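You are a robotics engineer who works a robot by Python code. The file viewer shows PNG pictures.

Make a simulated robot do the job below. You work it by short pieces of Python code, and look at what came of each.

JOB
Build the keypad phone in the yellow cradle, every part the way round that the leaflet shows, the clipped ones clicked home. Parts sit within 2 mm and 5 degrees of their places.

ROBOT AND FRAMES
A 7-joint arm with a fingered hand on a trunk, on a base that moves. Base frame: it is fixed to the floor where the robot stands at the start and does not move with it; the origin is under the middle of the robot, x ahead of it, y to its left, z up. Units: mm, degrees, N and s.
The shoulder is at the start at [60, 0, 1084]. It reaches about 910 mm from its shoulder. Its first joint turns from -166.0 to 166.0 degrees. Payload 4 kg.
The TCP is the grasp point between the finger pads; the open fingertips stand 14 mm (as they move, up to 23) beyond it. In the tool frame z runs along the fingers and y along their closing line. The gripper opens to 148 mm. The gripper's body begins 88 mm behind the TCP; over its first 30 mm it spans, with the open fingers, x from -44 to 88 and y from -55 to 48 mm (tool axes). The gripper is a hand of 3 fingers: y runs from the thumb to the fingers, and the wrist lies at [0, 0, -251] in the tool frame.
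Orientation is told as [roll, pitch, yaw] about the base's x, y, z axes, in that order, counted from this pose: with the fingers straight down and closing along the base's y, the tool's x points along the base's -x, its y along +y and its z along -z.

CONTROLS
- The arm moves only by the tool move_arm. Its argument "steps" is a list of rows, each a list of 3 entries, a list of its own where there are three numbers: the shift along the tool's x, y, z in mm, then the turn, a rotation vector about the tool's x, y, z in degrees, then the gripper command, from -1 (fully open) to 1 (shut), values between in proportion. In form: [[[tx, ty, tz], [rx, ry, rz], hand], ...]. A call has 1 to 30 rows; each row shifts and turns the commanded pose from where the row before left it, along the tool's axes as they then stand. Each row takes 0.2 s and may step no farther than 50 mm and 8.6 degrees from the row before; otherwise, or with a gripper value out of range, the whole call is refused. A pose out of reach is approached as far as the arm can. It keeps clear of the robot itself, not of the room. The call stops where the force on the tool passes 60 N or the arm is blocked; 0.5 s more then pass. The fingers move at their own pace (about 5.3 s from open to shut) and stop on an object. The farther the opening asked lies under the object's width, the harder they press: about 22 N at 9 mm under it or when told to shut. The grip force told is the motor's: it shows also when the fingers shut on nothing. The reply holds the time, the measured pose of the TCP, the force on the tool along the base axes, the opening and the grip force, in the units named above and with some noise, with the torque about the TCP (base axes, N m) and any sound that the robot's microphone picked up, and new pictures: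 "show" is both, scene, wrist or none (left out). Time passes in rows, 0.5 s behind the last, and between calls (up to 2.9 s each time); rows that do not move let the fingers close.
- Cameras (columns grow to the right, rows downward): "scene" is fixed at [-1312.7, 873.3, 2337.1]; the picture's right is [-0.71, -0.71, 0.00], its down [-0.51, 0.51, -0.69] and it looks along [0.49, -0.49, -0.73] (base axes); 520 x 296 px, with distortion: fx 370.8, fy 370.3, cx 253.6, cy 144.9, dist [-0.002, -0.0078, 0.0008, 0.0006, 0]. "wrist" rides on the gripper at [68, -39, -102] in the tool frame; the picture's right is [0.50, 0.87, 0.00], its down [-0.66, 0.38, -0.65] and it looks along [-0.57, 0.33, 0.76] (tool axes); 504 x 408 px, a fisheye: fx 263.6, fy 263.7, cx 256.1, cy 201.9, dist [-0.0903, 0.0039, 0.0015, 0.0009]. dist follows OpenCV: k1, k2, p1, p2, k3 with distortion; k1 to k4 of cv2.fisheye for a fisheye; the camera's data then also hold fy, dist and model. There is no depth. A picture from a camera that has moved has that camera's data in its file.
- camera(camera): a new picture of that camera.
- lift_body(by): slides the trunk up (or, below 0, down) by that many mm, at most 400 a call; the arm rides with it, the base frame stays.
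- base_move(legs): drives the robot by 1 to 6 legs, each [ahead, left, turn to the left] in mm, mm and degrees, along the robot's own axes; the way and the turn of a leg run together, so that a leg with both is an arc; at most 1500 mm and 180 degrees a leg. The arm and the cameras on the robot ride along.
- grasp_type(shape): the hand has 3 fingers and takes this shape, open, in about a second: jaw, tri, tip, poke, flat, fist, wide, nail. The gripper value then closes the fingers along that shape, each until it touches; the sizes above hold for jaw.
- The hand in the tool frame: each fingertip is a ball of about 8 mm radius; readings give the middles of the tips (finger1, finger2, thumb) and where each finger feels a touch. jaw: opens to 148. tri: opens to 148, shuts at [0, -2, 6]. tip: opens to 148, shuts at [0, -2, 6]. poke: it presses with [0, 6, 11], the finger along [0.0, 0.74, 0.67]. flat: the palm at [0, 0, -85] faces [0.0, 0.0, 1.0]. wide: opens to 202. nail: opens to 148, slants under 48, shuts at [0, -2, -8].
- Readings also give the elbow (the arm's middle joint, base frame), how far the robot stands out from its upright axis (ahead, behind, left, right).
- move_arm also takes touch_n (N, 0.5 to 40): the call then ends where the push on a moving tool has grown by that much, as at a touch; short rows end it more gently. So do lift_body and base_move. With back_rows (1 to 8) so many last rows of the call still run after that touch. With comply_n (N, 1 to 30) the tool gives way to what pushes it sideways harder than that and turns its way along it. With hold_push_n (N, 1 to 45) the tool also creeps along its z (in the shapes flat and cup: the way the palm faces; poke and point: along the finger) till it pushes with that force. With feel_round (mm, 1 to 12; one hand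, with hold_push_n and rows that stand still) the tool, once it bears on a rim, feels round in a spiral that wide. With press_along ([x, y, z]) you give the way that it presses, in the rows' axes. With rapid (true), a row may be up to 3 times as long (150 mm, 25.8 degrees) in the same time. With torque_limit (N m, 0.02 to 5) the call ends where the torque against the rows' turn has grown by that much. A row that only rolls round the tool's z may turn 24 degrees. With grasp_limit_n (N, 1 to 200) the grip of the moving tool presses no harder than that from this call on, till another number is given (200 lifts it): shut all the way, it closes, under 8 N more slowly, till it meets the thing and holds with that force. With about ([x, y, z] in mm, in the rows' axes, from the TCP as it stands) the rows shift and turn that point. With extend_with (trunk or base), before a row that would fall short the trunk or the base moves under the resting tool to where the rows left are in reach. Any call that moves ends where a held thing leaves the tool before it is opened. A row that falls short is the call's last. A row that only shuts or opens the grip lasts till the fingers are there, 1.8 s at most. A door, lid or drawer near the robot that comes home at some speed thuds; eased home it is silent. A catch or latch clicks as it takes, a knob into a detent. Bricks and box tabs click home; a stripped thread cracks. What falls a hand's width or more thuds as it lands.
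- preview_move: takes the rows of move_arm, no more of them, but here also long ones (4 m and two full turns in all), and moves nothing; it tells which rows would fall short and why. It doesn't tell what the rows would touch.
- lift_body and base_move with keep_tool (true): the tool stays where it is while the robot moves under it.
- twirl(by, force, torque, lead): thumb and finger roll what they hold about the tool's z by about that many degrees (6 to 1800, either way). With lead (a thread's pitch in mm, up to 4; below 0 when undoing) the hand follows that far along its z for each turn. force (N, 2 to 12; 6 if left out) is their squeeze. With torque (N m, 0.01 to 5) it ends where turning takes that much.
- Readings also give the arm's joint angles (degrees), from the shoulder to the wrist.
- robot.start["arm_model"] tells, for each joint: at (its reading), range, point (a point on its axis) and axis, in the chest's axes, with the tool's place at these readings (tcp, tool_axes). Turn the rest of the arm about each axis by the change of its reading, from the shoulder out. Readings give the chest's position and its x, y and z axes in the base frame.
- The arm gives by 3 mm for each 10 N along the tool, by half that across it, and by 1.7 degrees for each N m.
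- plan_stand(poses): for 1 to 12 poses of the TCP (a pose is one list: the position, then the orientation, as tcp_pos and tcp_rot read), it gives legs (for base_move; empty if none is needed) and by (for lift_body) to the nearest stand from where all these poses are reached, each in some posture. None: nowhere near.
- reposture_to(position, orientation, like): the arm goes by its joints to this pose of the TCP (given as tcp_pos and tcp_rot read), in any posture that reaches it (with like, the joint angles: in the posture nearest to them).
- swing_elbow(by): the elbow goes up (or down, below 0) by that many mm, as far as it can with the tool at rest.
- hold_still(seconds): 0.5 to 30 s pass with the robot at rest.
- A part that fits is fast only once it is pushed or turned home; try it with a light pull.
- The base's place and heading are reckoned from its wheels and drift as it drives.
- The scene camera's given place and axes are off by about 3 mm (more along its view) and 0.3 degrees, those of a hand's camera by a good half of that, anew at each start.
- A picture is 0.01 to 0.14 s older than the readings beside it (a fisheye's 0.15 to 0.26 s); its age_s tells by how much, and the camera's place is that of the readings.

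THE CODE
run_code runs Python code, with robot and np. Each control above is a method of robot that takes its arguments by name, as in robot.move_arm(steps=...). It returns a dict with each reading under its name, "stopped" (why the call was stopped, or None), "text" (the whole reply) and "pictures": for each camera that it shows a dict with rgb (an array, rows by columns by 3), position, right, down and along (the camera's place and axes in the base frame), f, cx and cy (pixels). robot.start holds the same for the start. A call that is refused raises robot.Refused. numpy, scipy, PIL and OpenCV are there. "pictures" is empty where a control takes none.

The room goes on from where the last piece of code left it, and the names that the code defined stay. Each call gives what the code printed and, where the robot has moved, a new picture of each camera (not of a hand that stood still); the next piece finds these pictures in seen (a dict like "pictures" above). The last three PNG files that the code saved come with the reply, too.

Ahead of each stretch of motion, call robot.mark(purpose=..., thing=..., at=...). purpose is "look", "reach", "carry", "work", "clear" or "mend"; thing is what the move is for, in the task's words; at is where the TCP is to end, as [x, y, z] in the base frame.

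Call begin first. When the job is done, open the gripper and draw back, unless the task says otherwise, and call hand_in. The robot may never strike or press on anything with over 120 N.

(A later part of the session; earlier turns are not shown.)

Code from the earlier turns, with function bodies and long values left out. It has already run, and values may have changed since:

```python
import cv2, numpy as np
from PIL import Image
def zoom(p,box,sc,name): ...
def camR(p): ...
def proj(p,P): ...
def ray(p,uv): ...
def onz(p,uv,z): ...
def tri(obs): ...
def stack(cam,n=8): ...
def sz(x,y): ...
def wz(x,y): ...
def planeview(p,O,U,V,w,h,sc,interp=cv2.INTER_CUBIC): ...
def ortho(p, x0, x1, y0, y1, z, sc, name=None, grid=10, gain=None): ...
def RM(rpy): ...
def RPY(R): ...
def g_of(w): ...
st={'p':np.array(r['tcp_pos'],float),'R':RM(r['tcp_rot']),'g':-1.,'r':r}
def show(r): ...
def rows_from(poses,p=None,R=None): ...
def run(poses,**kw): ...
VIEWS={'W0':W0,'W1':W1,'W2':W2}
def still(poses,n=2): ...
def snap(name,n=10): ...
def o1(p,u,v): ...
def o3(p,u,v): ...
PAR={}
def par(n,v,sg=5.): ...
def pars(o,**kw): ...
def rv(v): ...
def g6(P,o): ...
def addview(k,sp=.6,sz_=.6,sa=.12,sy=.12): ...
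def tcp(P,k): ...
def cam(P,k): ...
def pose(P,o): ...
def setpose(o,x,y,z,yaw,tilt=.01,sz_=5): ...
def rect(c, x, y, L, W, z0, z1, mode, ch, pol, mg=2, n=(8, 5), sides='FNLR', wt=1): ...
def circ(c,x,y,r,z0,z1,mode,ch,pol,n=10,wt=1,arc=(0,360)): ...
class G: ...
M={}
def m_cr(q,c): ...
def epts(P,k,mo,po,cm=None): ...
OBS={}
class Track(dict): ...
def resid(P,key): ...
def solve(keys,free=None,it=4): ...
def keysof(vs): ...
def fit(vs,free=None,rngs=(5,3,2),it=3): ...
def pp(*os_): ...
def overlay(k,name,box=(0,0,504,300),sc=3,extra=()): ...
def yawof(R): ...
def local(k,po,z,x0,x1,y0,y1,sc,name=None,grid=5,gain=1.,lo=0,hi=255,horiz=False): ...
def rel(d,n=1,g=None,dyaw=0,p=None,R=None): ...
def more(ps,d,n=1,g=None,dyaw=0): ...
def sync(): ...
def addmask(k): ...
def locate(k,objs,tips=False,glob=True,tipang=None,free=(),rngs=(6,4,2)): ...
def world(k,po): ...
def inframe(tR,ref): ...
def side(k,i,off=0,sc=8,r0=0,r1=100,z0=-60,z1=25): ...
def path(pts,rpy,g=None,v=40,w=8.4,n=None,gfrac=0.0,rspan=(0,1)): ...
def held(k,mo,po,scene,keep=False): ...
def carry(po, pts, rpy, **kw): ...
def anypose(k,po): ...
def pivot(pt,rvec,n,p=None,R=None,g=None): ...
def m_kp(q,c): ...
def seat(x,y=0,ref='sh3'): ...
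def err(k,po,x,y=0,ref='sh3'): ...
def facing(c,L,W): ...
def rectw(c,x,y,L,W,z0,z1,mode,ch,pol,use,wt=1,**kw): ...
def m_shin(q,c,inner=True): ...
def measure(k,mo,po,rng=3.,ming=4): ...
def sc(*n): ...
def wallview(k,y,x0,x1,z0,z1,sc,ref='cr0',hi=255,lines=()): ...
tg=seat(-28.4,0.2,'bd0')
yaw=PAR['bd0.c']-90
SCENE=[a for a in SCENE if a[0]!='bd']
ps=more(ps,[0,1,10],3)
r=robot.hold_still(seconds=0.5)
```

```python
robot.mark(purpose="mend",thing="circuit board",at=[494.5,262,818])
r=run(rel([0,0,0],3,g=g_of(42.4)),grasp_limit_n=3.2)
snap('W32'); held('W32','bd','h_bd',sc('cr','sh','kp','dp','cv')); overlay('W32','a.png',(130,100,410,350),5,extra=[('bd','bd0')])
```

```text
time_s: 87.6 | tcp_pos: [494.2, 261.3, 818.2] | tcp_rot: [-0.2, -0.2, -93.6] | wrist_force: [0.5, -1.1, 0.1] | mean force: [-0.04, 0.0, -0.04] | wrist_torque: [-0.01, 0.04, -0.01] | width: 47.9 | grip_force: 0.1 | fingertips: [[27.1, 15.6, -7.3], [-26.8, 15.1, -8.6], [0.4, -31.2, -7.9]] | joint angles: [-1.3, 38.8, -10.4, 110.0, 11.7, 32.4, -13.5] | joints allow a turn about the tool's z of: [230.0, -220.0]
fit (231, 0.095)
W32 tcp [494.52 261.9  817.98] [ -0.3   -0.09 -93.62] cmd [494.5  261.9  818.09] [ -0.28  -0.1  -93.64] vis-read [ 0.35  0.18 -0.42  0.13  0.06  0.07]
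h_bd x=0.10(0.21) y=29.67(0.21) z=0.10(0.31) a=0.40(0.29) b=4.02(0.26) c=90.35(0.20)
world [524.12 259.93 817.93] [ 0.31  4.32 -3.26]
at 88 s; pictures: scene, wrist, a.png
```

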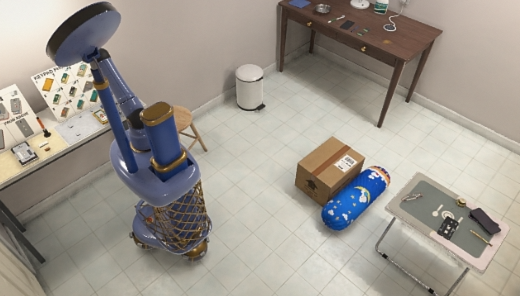

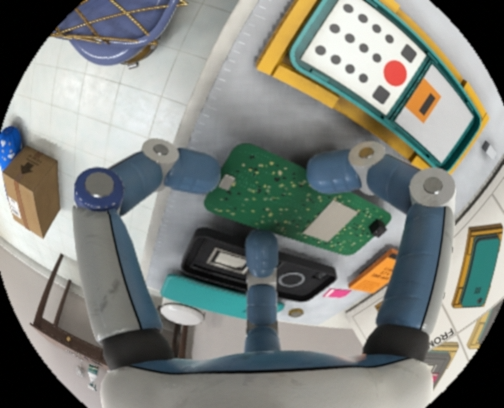

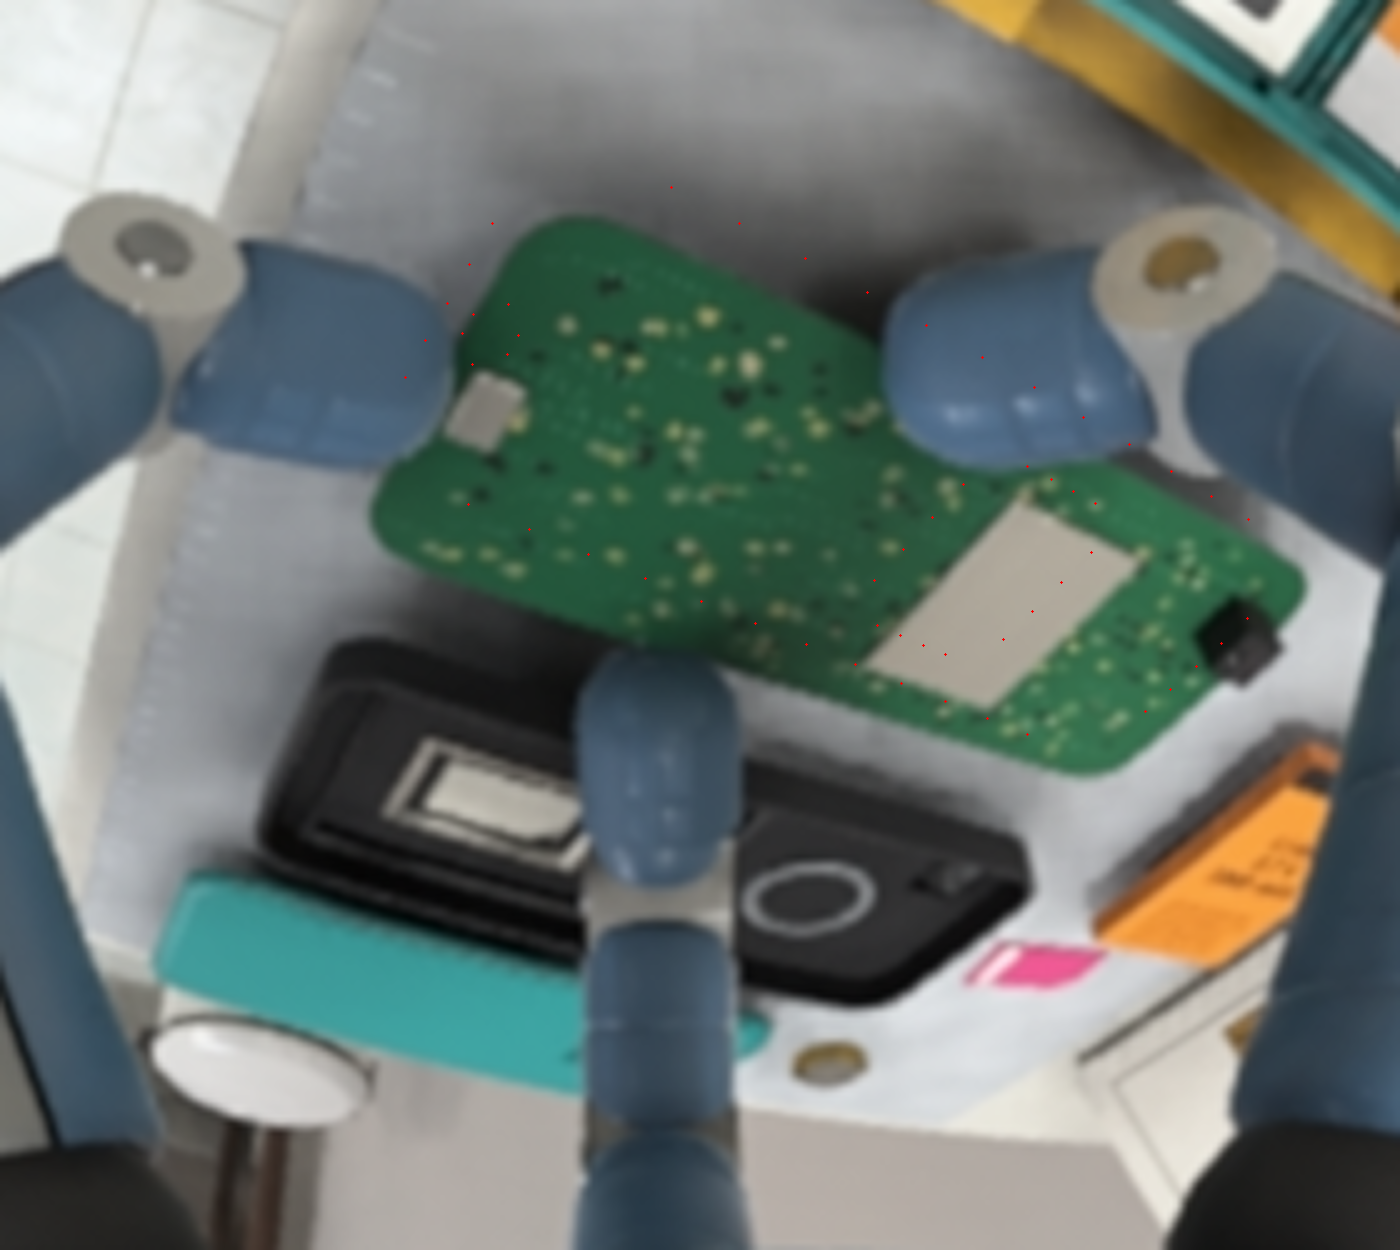

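```python
tg=seat(-0.5,0,'sh4'); yaw=PAR['sh4.c']-PAR['h_bd.c']
robot.mark(purpose="carry",thing="circuit board",at=[float(tg[0])-29.6,float(tg[1]),821])
r=run(still(carry('h_bd',[[524.2,260.5,832],[tg[0],tg[1]-10,832],[tg[0],tg[1],827.5]],[0,0,yaw],v=8,rspan=(.1,1)),3))
snap('W33')
locate('W33',sc('cr','sh','kp','dp','cv')+[('bd','h_bd')])
pp('h_bd','bd','sh4'); d,dy=err('W33','h_bd',0,0,'sh4'); overlay('W33','a.png',(130,70,410,330),5)
```

```text
time_s: 91.1 | tcp_pos: [499.8, 344.0, 827.9] | tcp_rot: [0.1, -0.2, -90.6] | wrist_force: [0.2, -0.3, -0.2] | mean force: [0.21, -0.08, -0.23] | wrist_torque: [-0.01, -0.03, 0.0] | width: 47.9 | grip_force: 0.0 | fingertips: [[27.1, 15.6, -7.3], [-26.8, 15.1, -8.6], [0.4, -31.2, -7.9]] | joint angles: [-11.8, 37.6, -10.0, 109.9, 10.8, 33.3, -4.8] | joints allow a turn about the tool's z of: [220.0, -230.0]
fit (79, 0.107)
fit (3548, 0.094)
W33 tcp [499.46 344.61 827.56] [  0.07  -0.2  -90.74] cmd [498.35 345.1  827.4 ] [  0.     0.   -90.54] vis-read [-0.11  0.58 -0.34  0.03 -0.04 -0.1 ]
h_bd x=0.09(0.31) y=29.72(0.30) z=0.05(0.45) a=0.69(0.32) b=3.91(0.28) c=90.39(0.23)
bd L=107.19(0.22) W=43.38(0.22) t=0.87(0.21) sx=13.83(0.09) sy=0.07(0.12) sL=20.23(0.07) sW=27.95(0.10) sz=2.05(0.16) ux=-48.84(0.13) uy=-0.27(0.24) uL=5.13(0.10) uW=8.22(0.13) uz=1.71(0.28)
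sh4 x=528.51(0.22) y=344.75(0.22) z=812.88(0.35) a=-0.08(0.15) b=0.07(0.11) c=-0.26(0.11)
to go [-0.67  0.62] dyaw 0.08 height over shell bottom 14.77 tilt [0.49 3.84]
at 91 s; pictures: scene, wrist, a.png
```

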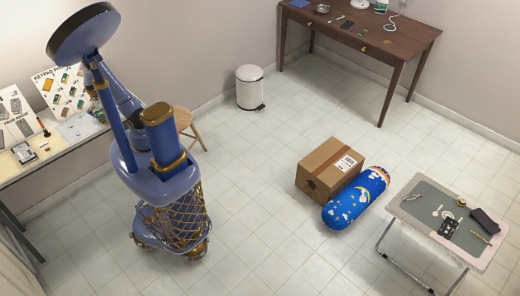

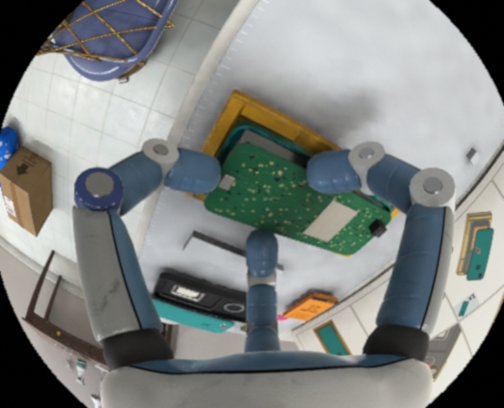

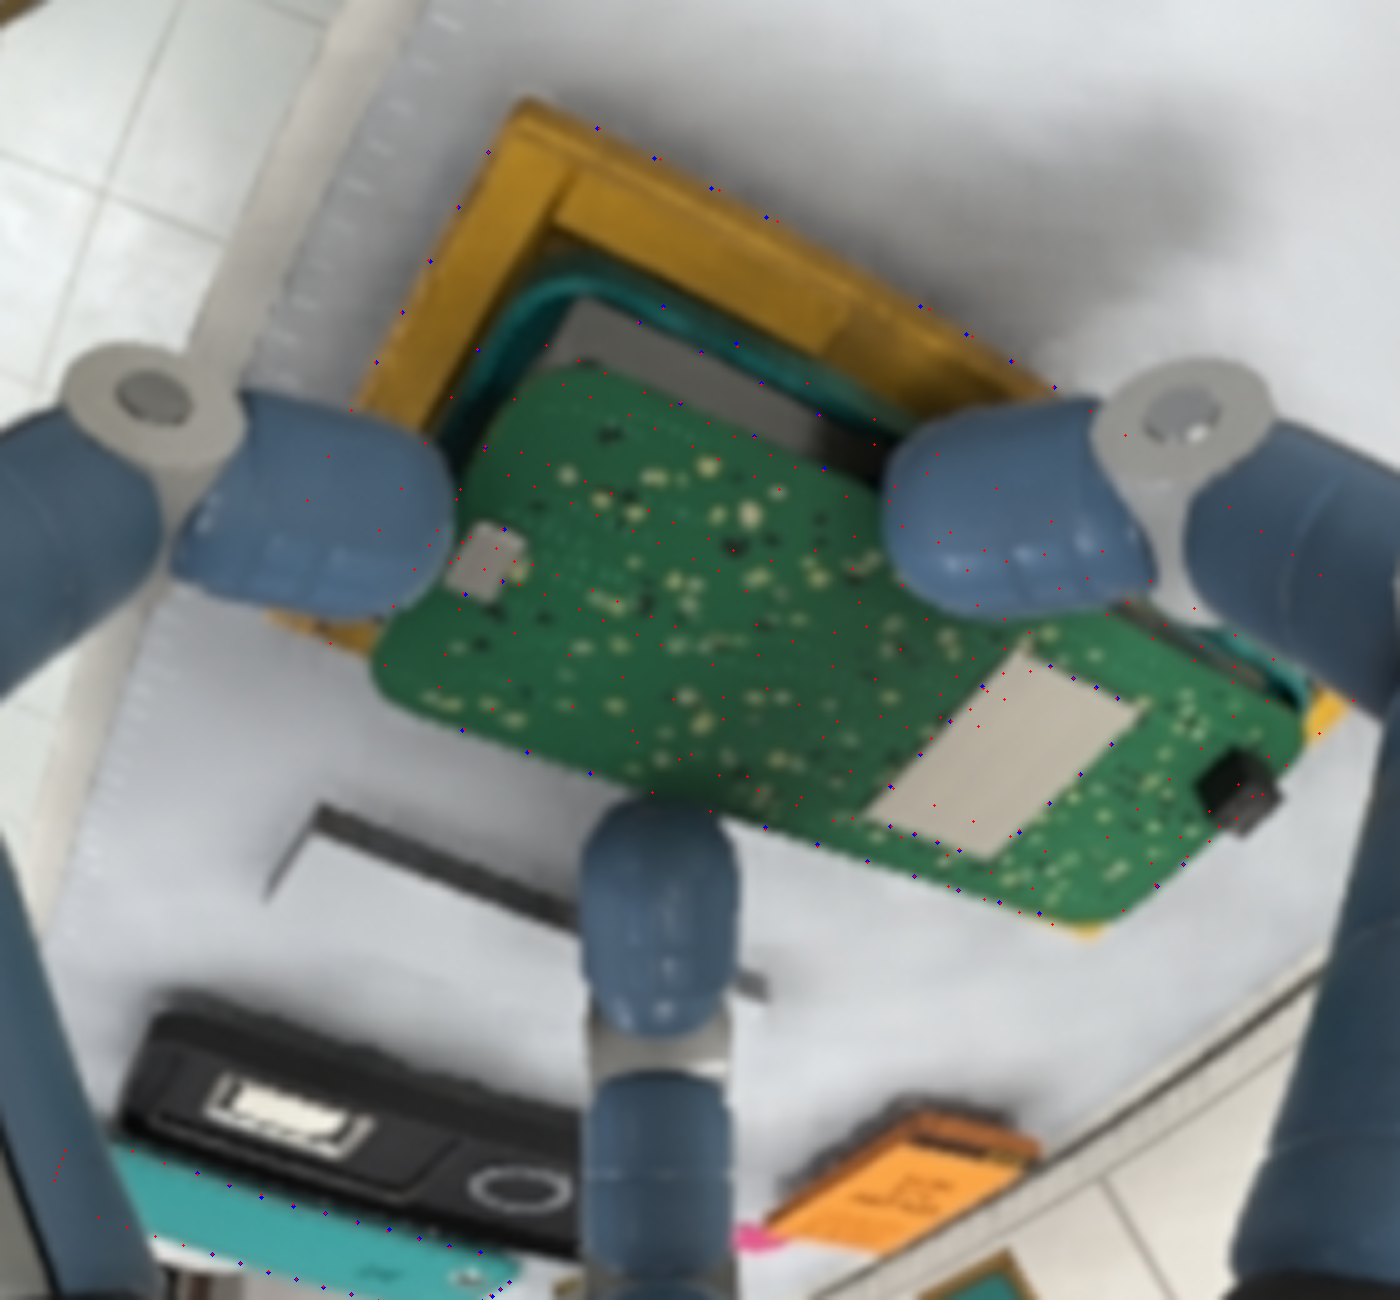

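```python
ps=rel(d+[-0.5,0,-2.5],2,dyaw=dy); ps=more(ps,[0,0,-6.5],8)
r=run(ps,touch_n=1.5)
snap('W34'); held('W34','bd','h_bd',sc('cr','sh','cv')); d,dy=err('W34','h_bd',0,0,'sh4'); zoom(VIEWS['W34'],(160,70,420,290),5,'a.png')
```

```text
time_s: 93.7 | tcp_pos: [497.3, 344.9, 820.3] | tcp_rot: [0.1, -0.2, -90.6] | wrist_force: [-0.3, -1.4, 1.8] | wrist_torque: [-0.01, -0.01, 0.02] | width: 47.6 | grip_force: 0.1 | fingertips: [[27.1, 15.6, -7.3], [-26.8, 15.1, -8.6], [0.4, -31.2, -7.9]] | touch: [[22.6, 13.8, -1.5], [-23.0, 14.6, 0.0], -] | joint angles: [-11.8, 38.3, -9.7, 110.3, 11.0, 32.2, -4.8] | joints allow a turn about the tool's z of: [220.0, -230.0] | stopped in row 10: the force on the tool changed by as much as was asked; the commanded pose now lies on the row's line, as far along as the tool got
fit (82, 0.086)
W34 tcp [497.57 346.07 820.16] [  0.11  -0.21 -90.73] cmd [497.3 344.9 820.3] [  0.1  -0.2 -90.6] vis-read [-0.54  0.55 -0.35 -0.   -0.08 -0.08]
h_bd x=0.77(0.21) y=30.34(0.19) z=-0.48(0.30) a=0.03(0.31) b=3.43(0.32) c=90.37(0.24)
world [527.91 344.92 819.74] [-0.18  3.32 -0.38]
to go [ 0.6  -0.17] dyaw 0.11 height over shell bottom 6.86 tilt [-0.18  3.32]
at 94 s; pictures: scene, wrist, a.png
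```

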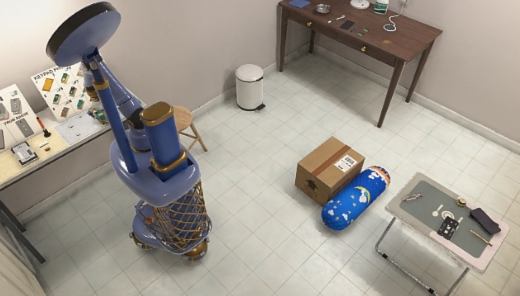

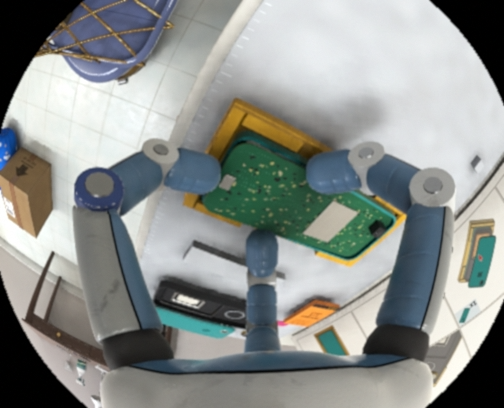

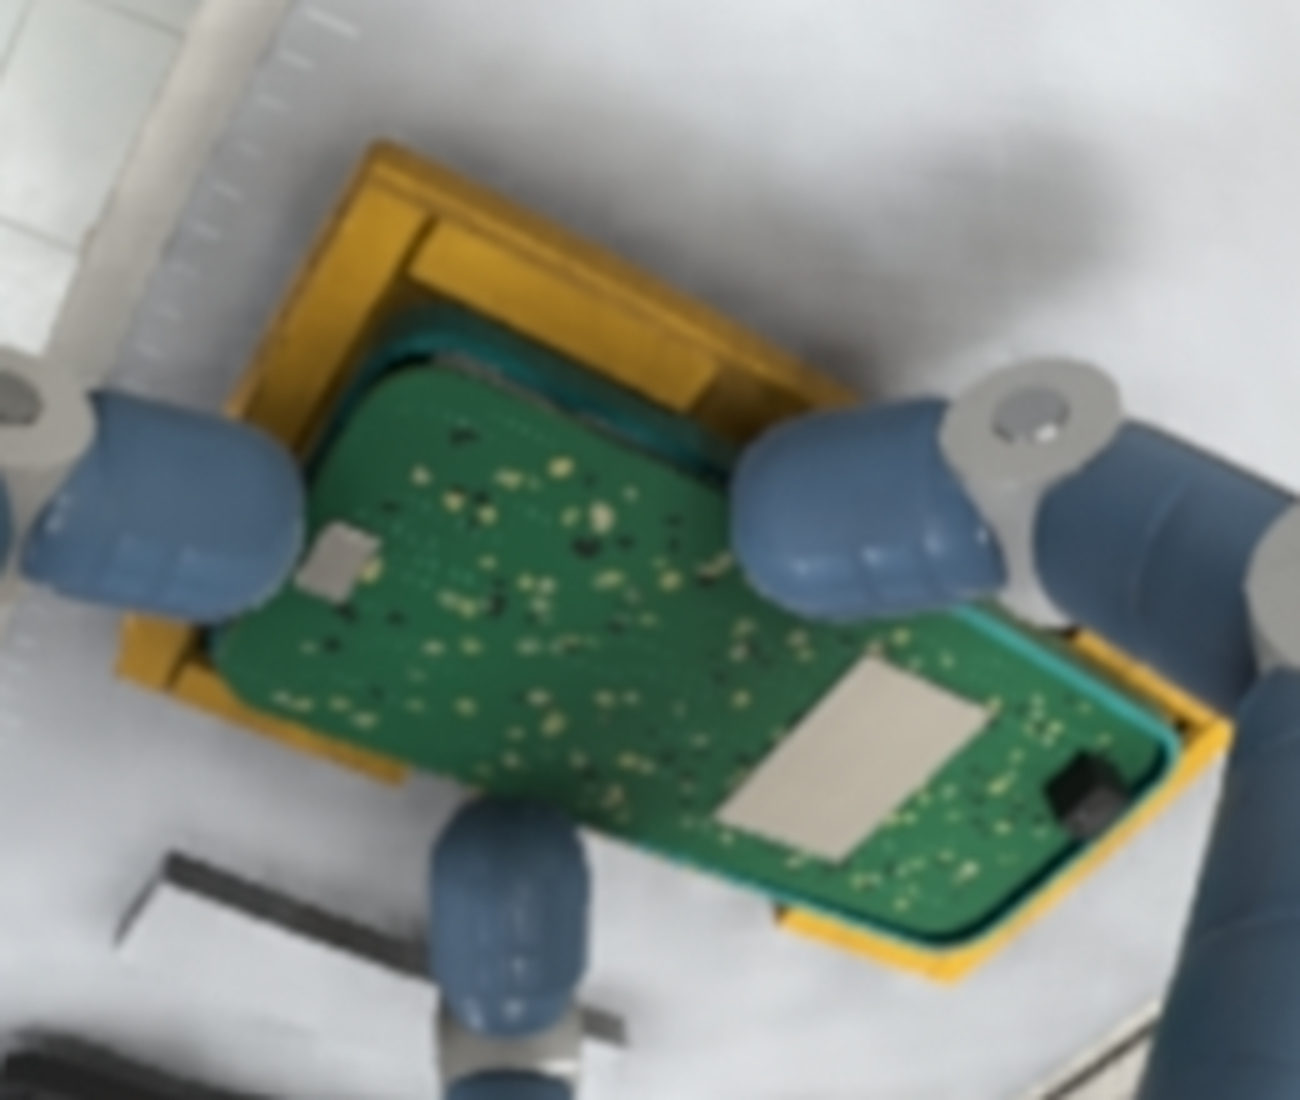

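```python
robot.mark(purpose="clear",thing="circuit board",at=[498,346,831])
ps=rel([0.6,-0.1,0.6],1,g=g_of(56)); ps=more(ps,[0,0,2.5],1); ps=more(ps,[0,0,8],2)
r=run(still(ps,2))
snap('W35'); tg=seat(0,0,'sh4'); setpose('bd1',tg[0],tg[1],817.4,-0.3,tilt=4)
M['bd_in']=lambda q,c: rectw(c,0,0,q.L,q.W,0,q.t,'top','G',-1,''.join(a for a in 'FNLR' if a not in facing(c,q.L,q.W)),wt=.6,mg=9,n=(12,5))+M['bd'](q,c)[4:]
locate('W35',sc('cr','sh','cv')+[('bd_in','bd1')],free={'bd1'},rngs=(4,3,2)); pp('bd1','sh4'); print(inframe(pose(PAR,'bd1'),'sh4')); overlay('W35','a.png',(160,70,420,290),5)
```

```text
time_s: 95.4 | tcp_pos: [496.9, 345.7, 830.0] | tcp_rot: [0.1, -0.2, -90.6] | wrist_force: [-0.6, -0.6, -0.4] | mean force: [-0.05, -0.13, 0.58] | wrist_torque: [0.01, 0.0, 0.01] | width: 56.6 | grip_force: 0.1 | fingertips: [[30.8, 18.1, -3.6], [-31.6, 17.6, -3.0], [-0.3, -36.2, -3.5]] | joint angles: [-12.0, 37.0, -10.0, 110.3, 10.6, 33.5, -4.6] | joints allow a turn about the tool's z of: [220.0, -230.0]
fit (109, 0.093)
fit (3649, 0.093)
W35 tcp [497.5  345.48 830.56] [  0.09  -0.27 -90.78] cmd [498.17 345.97 831.26] [  0.11  -0.21 -90.73] vis-read [ 0.26 -0.41  0.39 -0.03 -0.04 -0.16]
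bd1 x=529.09(0.29) y=344.90(0.32) z=817.44(0.49) a=0.35(0.34) b=0.60(0.32) c=-0.96(0.26)
sh4 x=528.52(0.21) y=344.83(0.21) z=812.91(0.34) a=-0.04(0.15) b=0.22(0.10) c=-0.36(0.11)
(array([0.55, 0.07, 4.53]), array([ 0.4 ,  0.38, -0.6 ]))
at 95 s; pictures: scene, wrist, a.png
```

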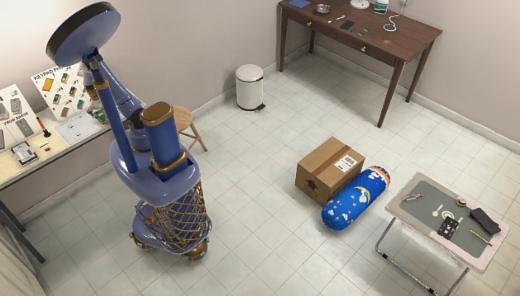

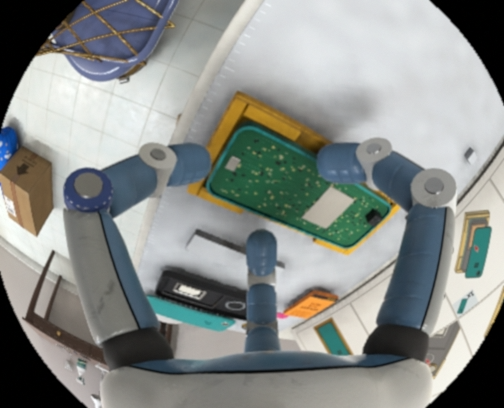

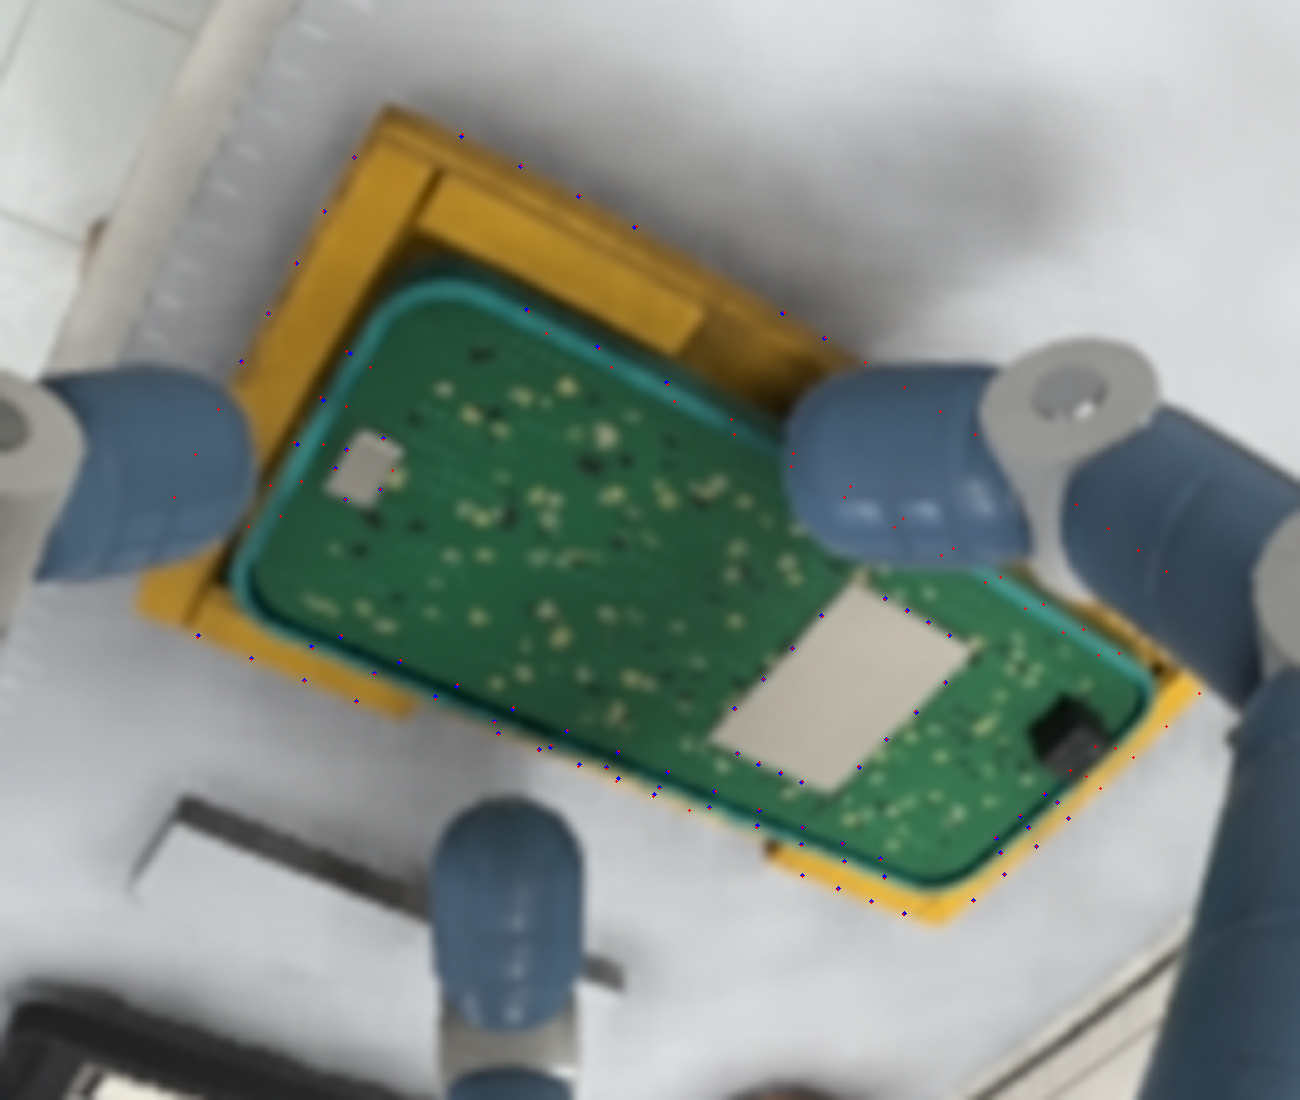

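```python
SCENE=[a for a in SCENE if a[0] not in('kp','dp_in')]+[('bd_in','bd1')]
robot.mark(purpose="work",thing="circuit board",at=[521,345,817])
r=run(still(path([[516,345,831],[521,345,823]],[0,0,-90.7],g=g_of(13),n=7),1),grasp_limit_n=200)
r=run(rel([0,0,-12],10),touch_n=15)
```

```text
time_s: 97.4 | tcp_pos: [521.1, 345.1, 823.9] | tcp_rot: [0.1, -0.2, -90.6] | wrist_force: [-0.9, -0.3, 1.6] | wrist_torque: [-0.02, 0.01, 0.02] | width: 12.1 | grip_force: 0.0 | fingertips: [[12.7, 6.9, -7.8], [-11.8, 6.7, -7.9], [0.3, -13.6, -8.9]] | joint angles: [-11.4, 40.5, -9.8, 104.6, 10.7, 35.7, -4.5] | joints allow a turn about the tool's z of: [220.0, -220.0]
time_s: 100.1 | tcp_pos: [521.5, 344.3, 819.5] | tcp_rot: [0.1, 0.1, -90.6] | wrist_force: [-0.4, -0.1, 5.3] | wrist_torque: [-0.01, -0.03, -0.03] | width: 11.9 | grip_force: 0.1 | fingertips: [[12.7, 6.9, -7.8], [-11.8, 6.7, -7.9], [0.3, -15.3, -8.0]] | touch: [[11.0, 11.7, -0.2], [-10.8, 12.6, -0.1], -] | joint angles: [-10.8, 41.0, -9.3, 104.6, 11.0, 35.2, -4.9] | joints allow a turn about the tool's z of: [220.0, -220.0] | stopped in row 10: the force on the tool changed by as much as was asked; the commanded pose now lies on the row's line, as far along as the tool got
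at 100 s; pictures: scene, wrist
```

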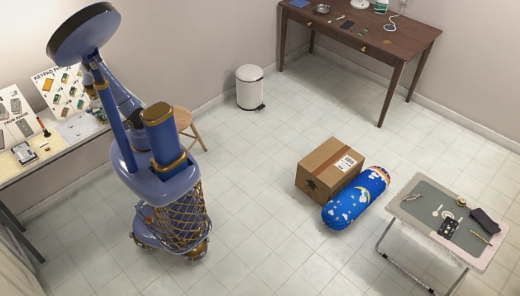

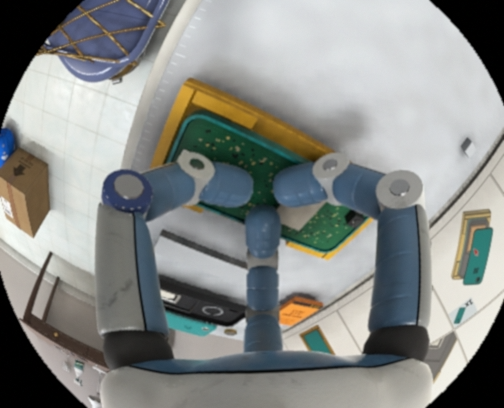

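```python
tg=seat(-28.6,0,'fr0'); yaw=PAR['fr0.c']-90
robot.mark(purpose="reach",thing="middle frame",at=[float(tg[0]),float(tg[1]),811])
r=run(still(path([[521,345,856],[tg[0],tg[1],856],[tg[0],tg[1]+.5,831]],[0,0,yaw],g=g_of(61),v=20,gfrac=0.06),3))
snap('W36'); locate('W36',sc('cr','sh','bd','cv'))
pp('cv','cv0','bd1'); overlay('W36','a.png',(130,0,500,340),4,extra=[('fr','fr0')])
Image.fromarray(np.hstack([local('W36','fr0',z,-60,60,-32,32,9,grid=5,hi=130) for z in(3,7)])).save('b.png')
```

```text
time_s: 102.9 | tcp_pos: [500.4, 193.4, 829.5] | tcp_rot: [-0.2, 0.3, -91.2] | wrist_force: [0.7, 0.2, -0.7] | mean force: [-0.33, -0.25, 0.16] | wrist_torque: [0.02, -0.02, 0.01] | width: 60.8 | grip_force: 0.0 | fingertips: [[32.8, 19.2, 0.2], [-34.0, 19.7, -0.8], [0.2, -39.2, 0.2]] | joint angles: [8.7, 39.4, -9.0, 105.4, 10.2, 36.1, -23.1] | joints allow a turn about the tool's z of: [240.0, -210.0]
fit (44, 0.28)
fit (3693, 0.095)
W36 tcp [499.9  194.21 829.82] [ -0.29   0.39 -91.04] cmd [500.15 192.69 831.  ] [  0.     0.   -91.36] vis-read [-0.5   1.17  0.17  0.17  0.1   0.15]
cv L=111.05(0.26) W=47.20(0.27) H=0.55(0.21)
cv0 x=522.69(0.37) y=125.13(0.42) z=809.90(0.39) a=0.00(0.01) b=0.00(0.01) c=-0.95(0.19)
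bd1 x=529.14(0.29) y=344.70(0.32) z=817.24(0.49) a=0.34(0.34) b=0.58(0.32) c=-0.90(0.25)
at 103 s; pictures: scene, wrist, a.png, b.png
```

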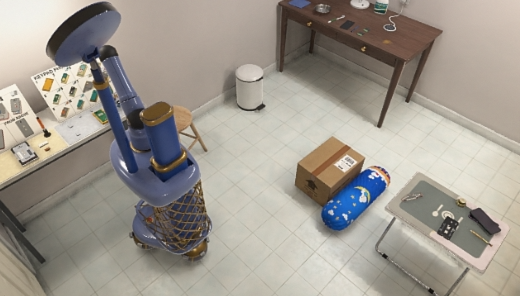

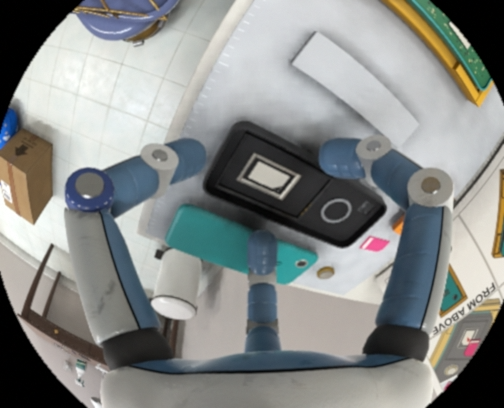

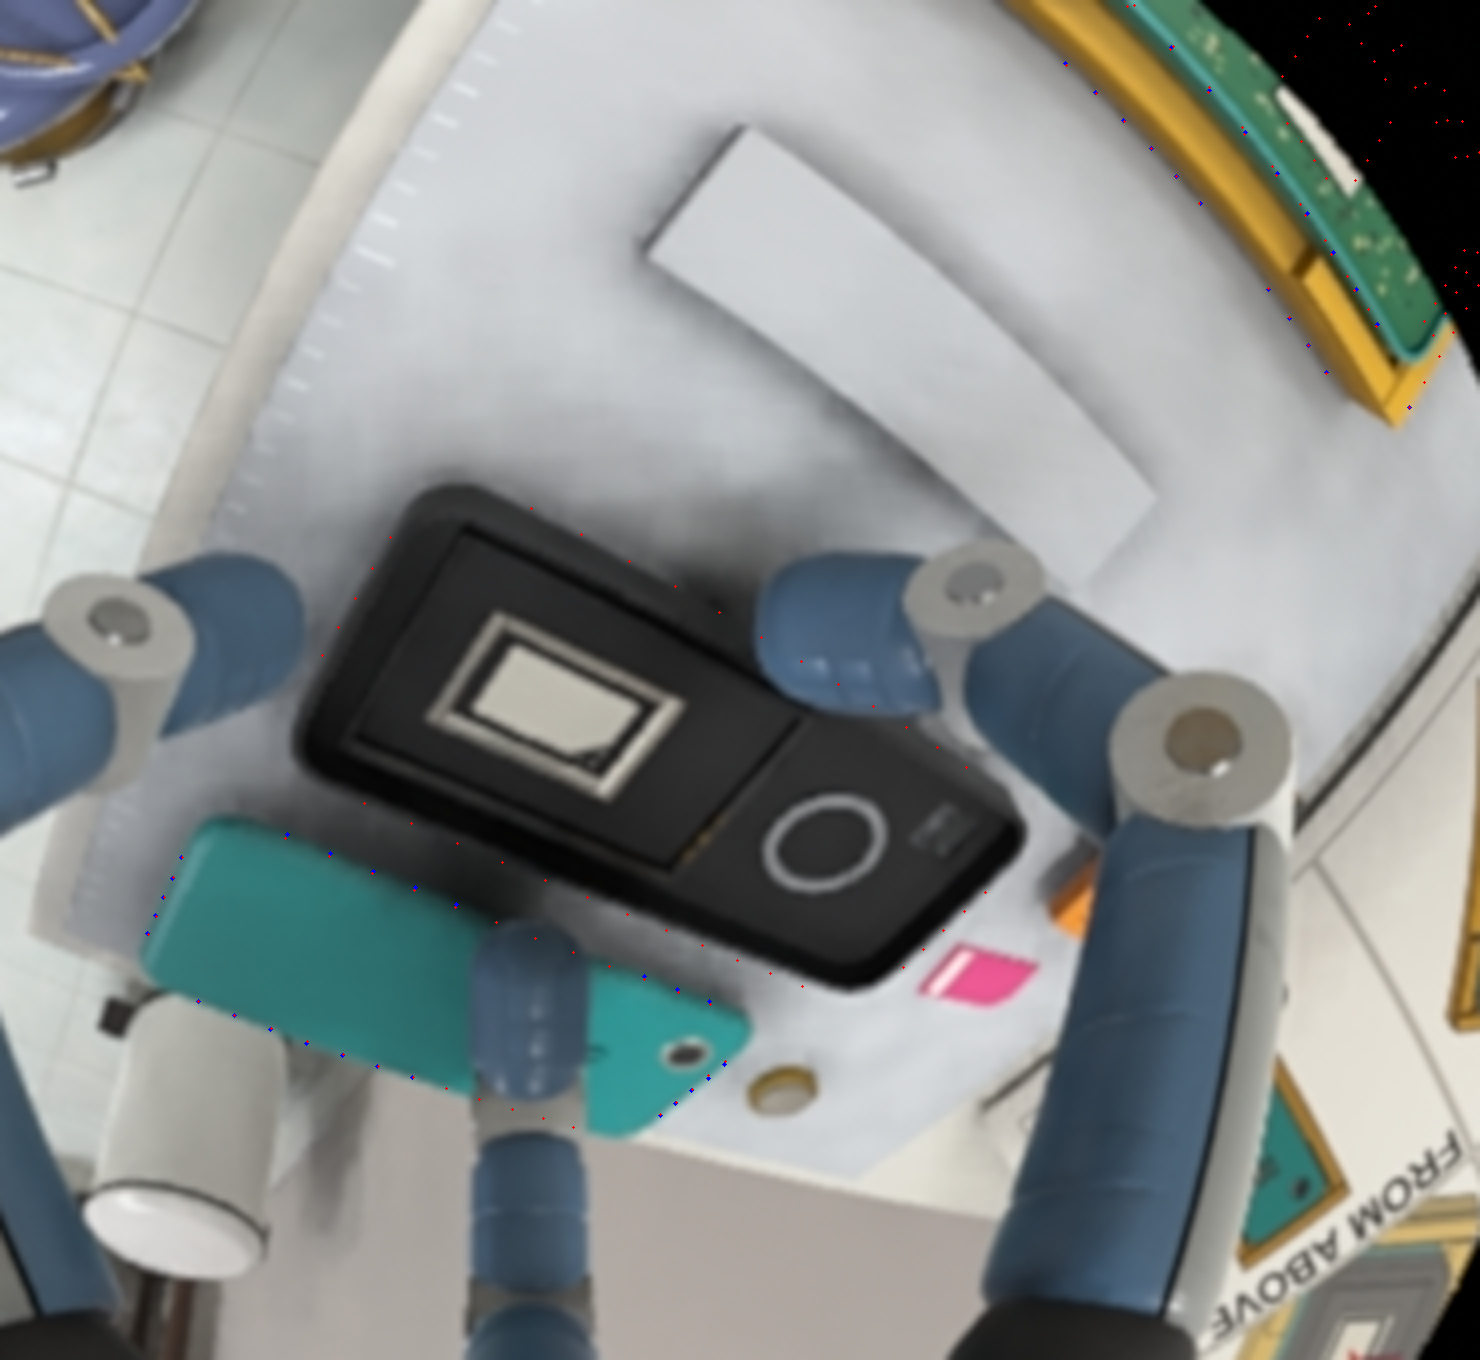

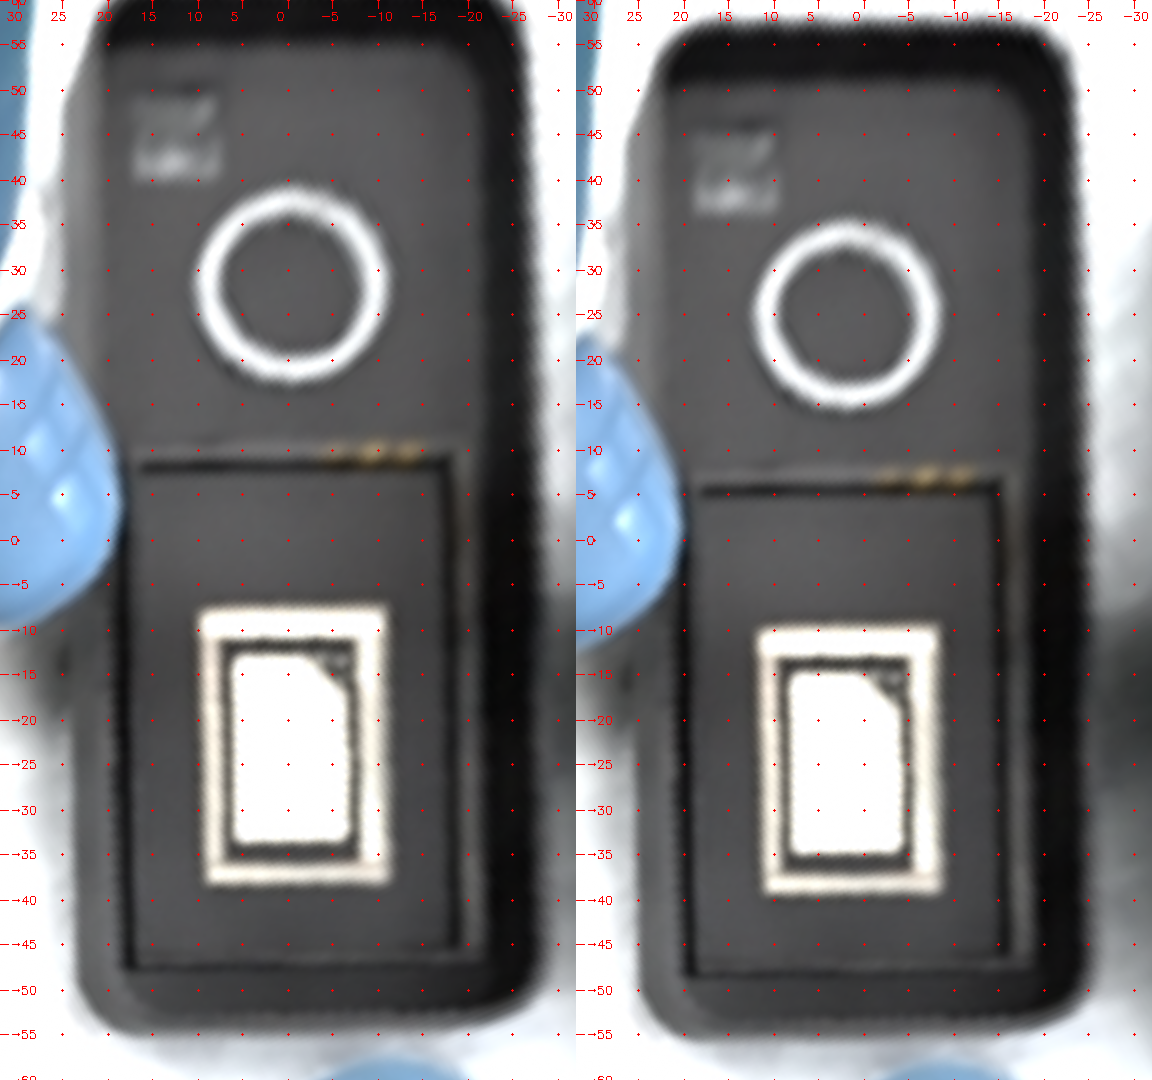

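```python
pars('fr',L=(112,1),W=(47.6,.5),H=(7,2),rx=(28.3,2),ro=(10.6,.5),ri=(8.3,.5),rz=(2,1.5),hx=(-23,2),hL=(30,1),hW=(20.6,1),hz=(2,1.5),wL=(20.6,1),wW=(12.7,.6),fz=(1.2,1))
setpose('fr0',529.1,191.9,809,-1.4); setpose('fr1',529.1,191.9,809,-1.0)
def m_fr(q,c,outl=True,ring=True,sim=True):
    f=facing(c,q.L,q.W); b=''.join(a for a in'FNLR' if a not in f); near=np.linalg.norm(c)<210
    ok=b+''.join(a for a in f if (abs(c[0])-q.L/2 if a in'FN' else abs(c[1])-q.W/2)<1.1*c[2])
    o=rectw(c,0,0,q.L,q.W,0,q.H,'sil','L',1,ok if outl else b,mg=10,n=(12,5))
    if ring: o+=circ(c,q.rx,0,q.ro,q.fz,q.rz,'top','L',-1,n=12,wt=1 if near else .4)+circ(c,q.rx,0,q.ri,q.fz,q.rz,'top','L',1,n=12,wt=.7 if near else 0)
    if sim: o+=rect(c,q.hx,0,q.hL,q.hW,q.fz,q.hz,'top','L',-1,mg=3,n=(4,3),wt=1 if near else .4)+rect(c,q.hx,0,q.wL,q.wW,q.fz,q.fz,'top','L',-1,mg=4,n=(3,1),wt=.8 if near else 0)
    return o
M['fr']=m_fr
OBS['W28'].append(('fr','fr0'))
for k in('W26','W27'): OBS[k].append(('fr','fr0'))
for k in('W33','W35','W36'): OBS[k].append(('fr','fr1'))
OBS['W32']=[a for a in VIEWS['W32']['obs']]+[('fr','fr1')]
for k in OBS: OBS[k]=[a for a in OBS[k] if a[0]!='bt']
fit(list(OBS),free={'fr','fr0','fr1'},rngs=(3,2)); fit(list(OBS),rngs=(2,2))
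pp('he','fr','fr0','fr1','cv','cv0','W36'); overlay('W36','a.png',(170,100,400,290),6)
st['t'],st['Rt']=tcp(PAR,'W36'); sync(); print(st['p'])
```

```text
fit (579, 0.133)
fit (4255, 0.093)
he x=0.58(0.21) y=-3.08(0.18) z=2.22(0.25) a=-0.36(0.06) b=-0.06(0.08) c=0.15(0.05) f=-0.22(0.27) cx=0.30(0.24) cy=1.27(0.27) k=-0.00(0.00) bias=-0.22(0.02) rad=9.02(0.05)
fr L=111.17(0.19) W=47.38(0.17) H=7.61(0.21) rx=26.07(0.10) ro=10.29(0.05) ri=7.92(0.06) rz=3.40(0.14) hx=-24.09(0.08) hL=29.91(0.11) hW=19.93(0.11) hz=2.49(0.16) wL=20.13(0.22) wW=11.73(0.14) fz=1.71(0.17)
fr0 x=529.52(0.30) y=190.98(0.33) z=808.54(0.37) a=-0.00(0.01) b=0.00(0.01) c=-1.42(0.13)
fr1 x=529.58(0.30) y=190.67(0.35) z=808.79(0.38) a=0.00(0.01) b=0.00(0.01) c=-0.51(0.12)
cv L=111.04(0.23) W=47.17(0.26) H=0.69(0.18)
cv0 x=522.62(0.36) y=124.76(0.41) z=809.93(0.37) a=0.00(0.01) b=0.00(0.01) c=-0.68(0.17)
W36 x=-0.63(0.27) y=0.82(0.28) z=0.45(0.22) a=0.21(0.08) b=0.20(0.09) c=0.16(0.07)
[499.77 193.86 830.1 ]
at 103 s; pictures: a.png
```

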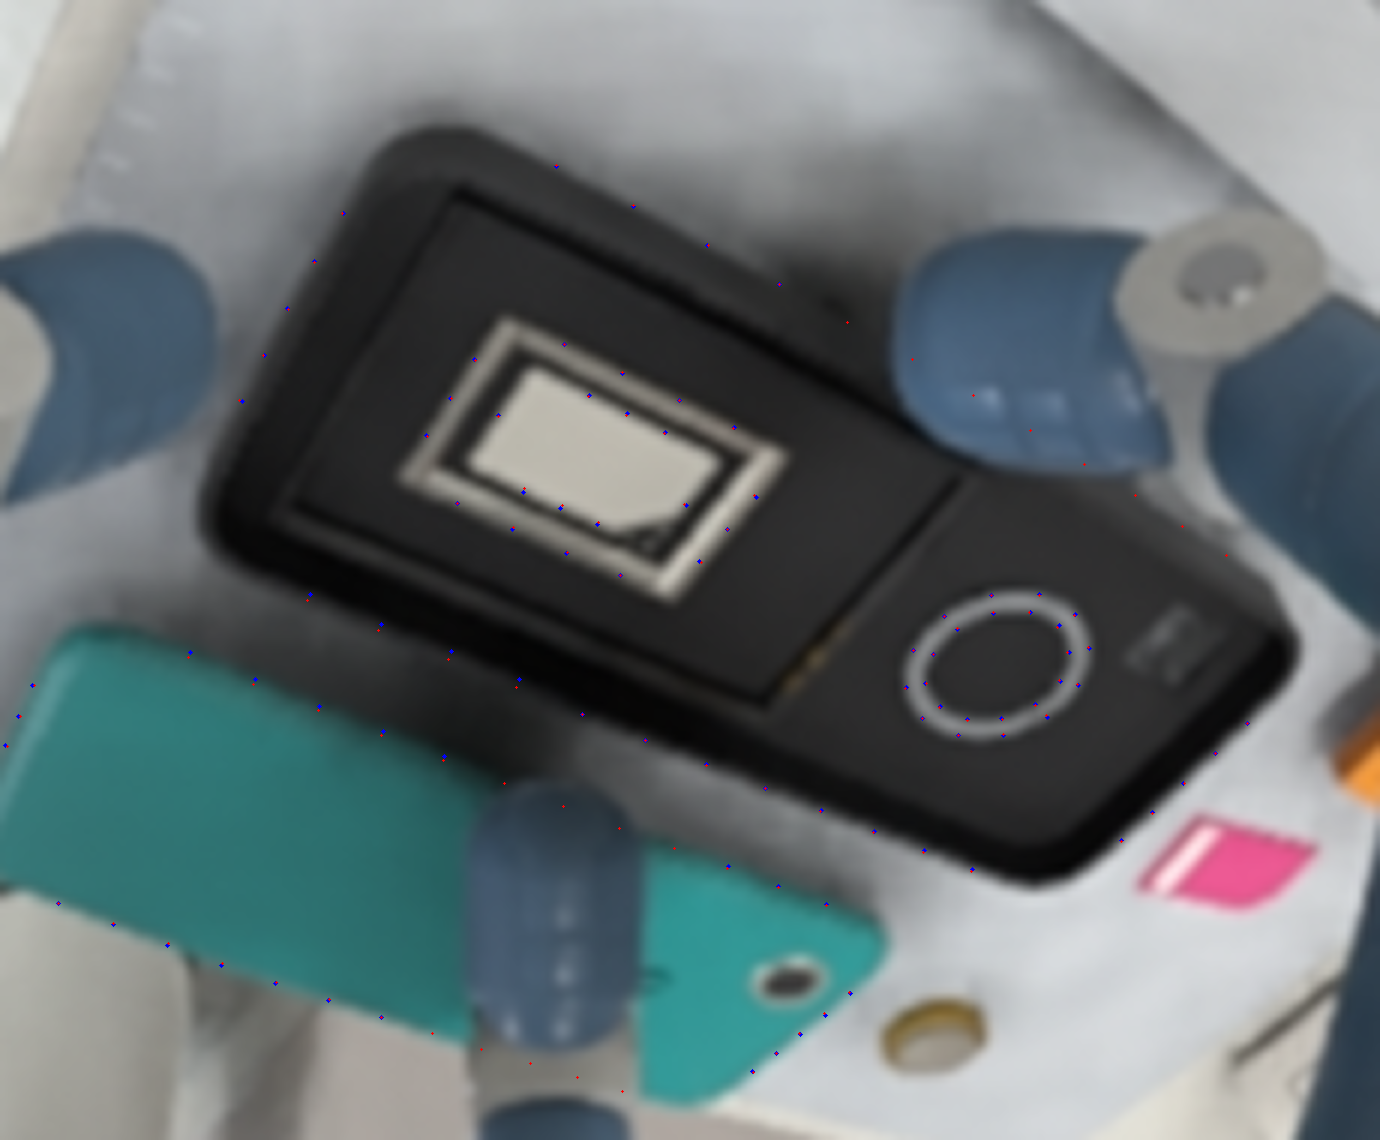

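```python
tg=seat(-28.3,0.2,'fr1'); yaw=PAR['fr1.c']-90
r=run(path([[tg[0],tg[1],825],[tg[0],tg[1],815.3]],[0,0,yaw],n=5),touch_n=3)
if not r['stopped']:
    r=run(still(rel([0,0,-3.8],2,g=g_of(53.8)),3),grasp_limit_n=4.5)
snap('W37'); setpose('h_fr',0,28.3,-2.8,90,tilt=3); held('W37','fr','h_fr',sc('cr','sh','cv')); zoom(VIEWS['W37'],(160,100,410,290),5,'a.png')
```

```text
time_s: 104.3 | tcp_pos: [501.9, 190.0, 815.3] | tcp_rot: [0.2, -0.2, -90.6] | wrist_force: [-0.1, -0.1, 0.5] | wrist_torque: [-0.01, 0.01, 0.04] | width: 60.8 | grip_force: 0.1 | fingertips: [[32.8, 19.2, 0.2], [-34.0, 19.7, -0.8], [0.2, -39.2, 0.2]] | joint angles: [9.1, 41.3, -8.6, 105.3, 10.2, 33.9, -23.7] | joints allow a turn about the tool's z of: [240.0, -200.0]
time_s: 105.6 | tcp_pos: [502.2, 190.3, 810.9] | tcp_rot: [0.2, -0.2, -90.6] | wrist_force: [-0.1, 0.6, -0.8] | mean force: [-0.19, -0.25, 0.23] | wrist_torque: [0.0, -0.02, 0.04] | width: 56.0 | grip_force: 4.3 | fingertips: [[29.1, 17.5, -3.1], [-30.1, 16.9, -4.4], [0.2, -34.6, -2.8]] | touch: [[23.5, 17.2, -3.2], [-23.3, 17.7, -4.2], [-0.3, -27.7, -3.4]] | joint angles: [9.2, 41.8, -8.5, 105.2, 10.3, 33.5, -23.8] | joints allow a turn about the tool's z of: [240.0, -200.0]
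fit (94, 0.138)
W37 tcp [501.83 191.56 811.49] [  0.06   0.13 -90.6 ] cmd [501.28 191.12 811.5 ] [  0.     0.   -90.51] vis-read [-1.06  0.58  0.33  0.29  0.1   0.03]
h_fr x=1.01(0.16) y=28.40(0.15) z=-2.12(0.24) a=-0.14(0.30) b=-0.72(0.19) c=89.97(0.13)
world [530.22 190.25 809.4 ] [-0.   -0.78 -0.64]
at 106 s; pictures: scene, wrist, a.png
```

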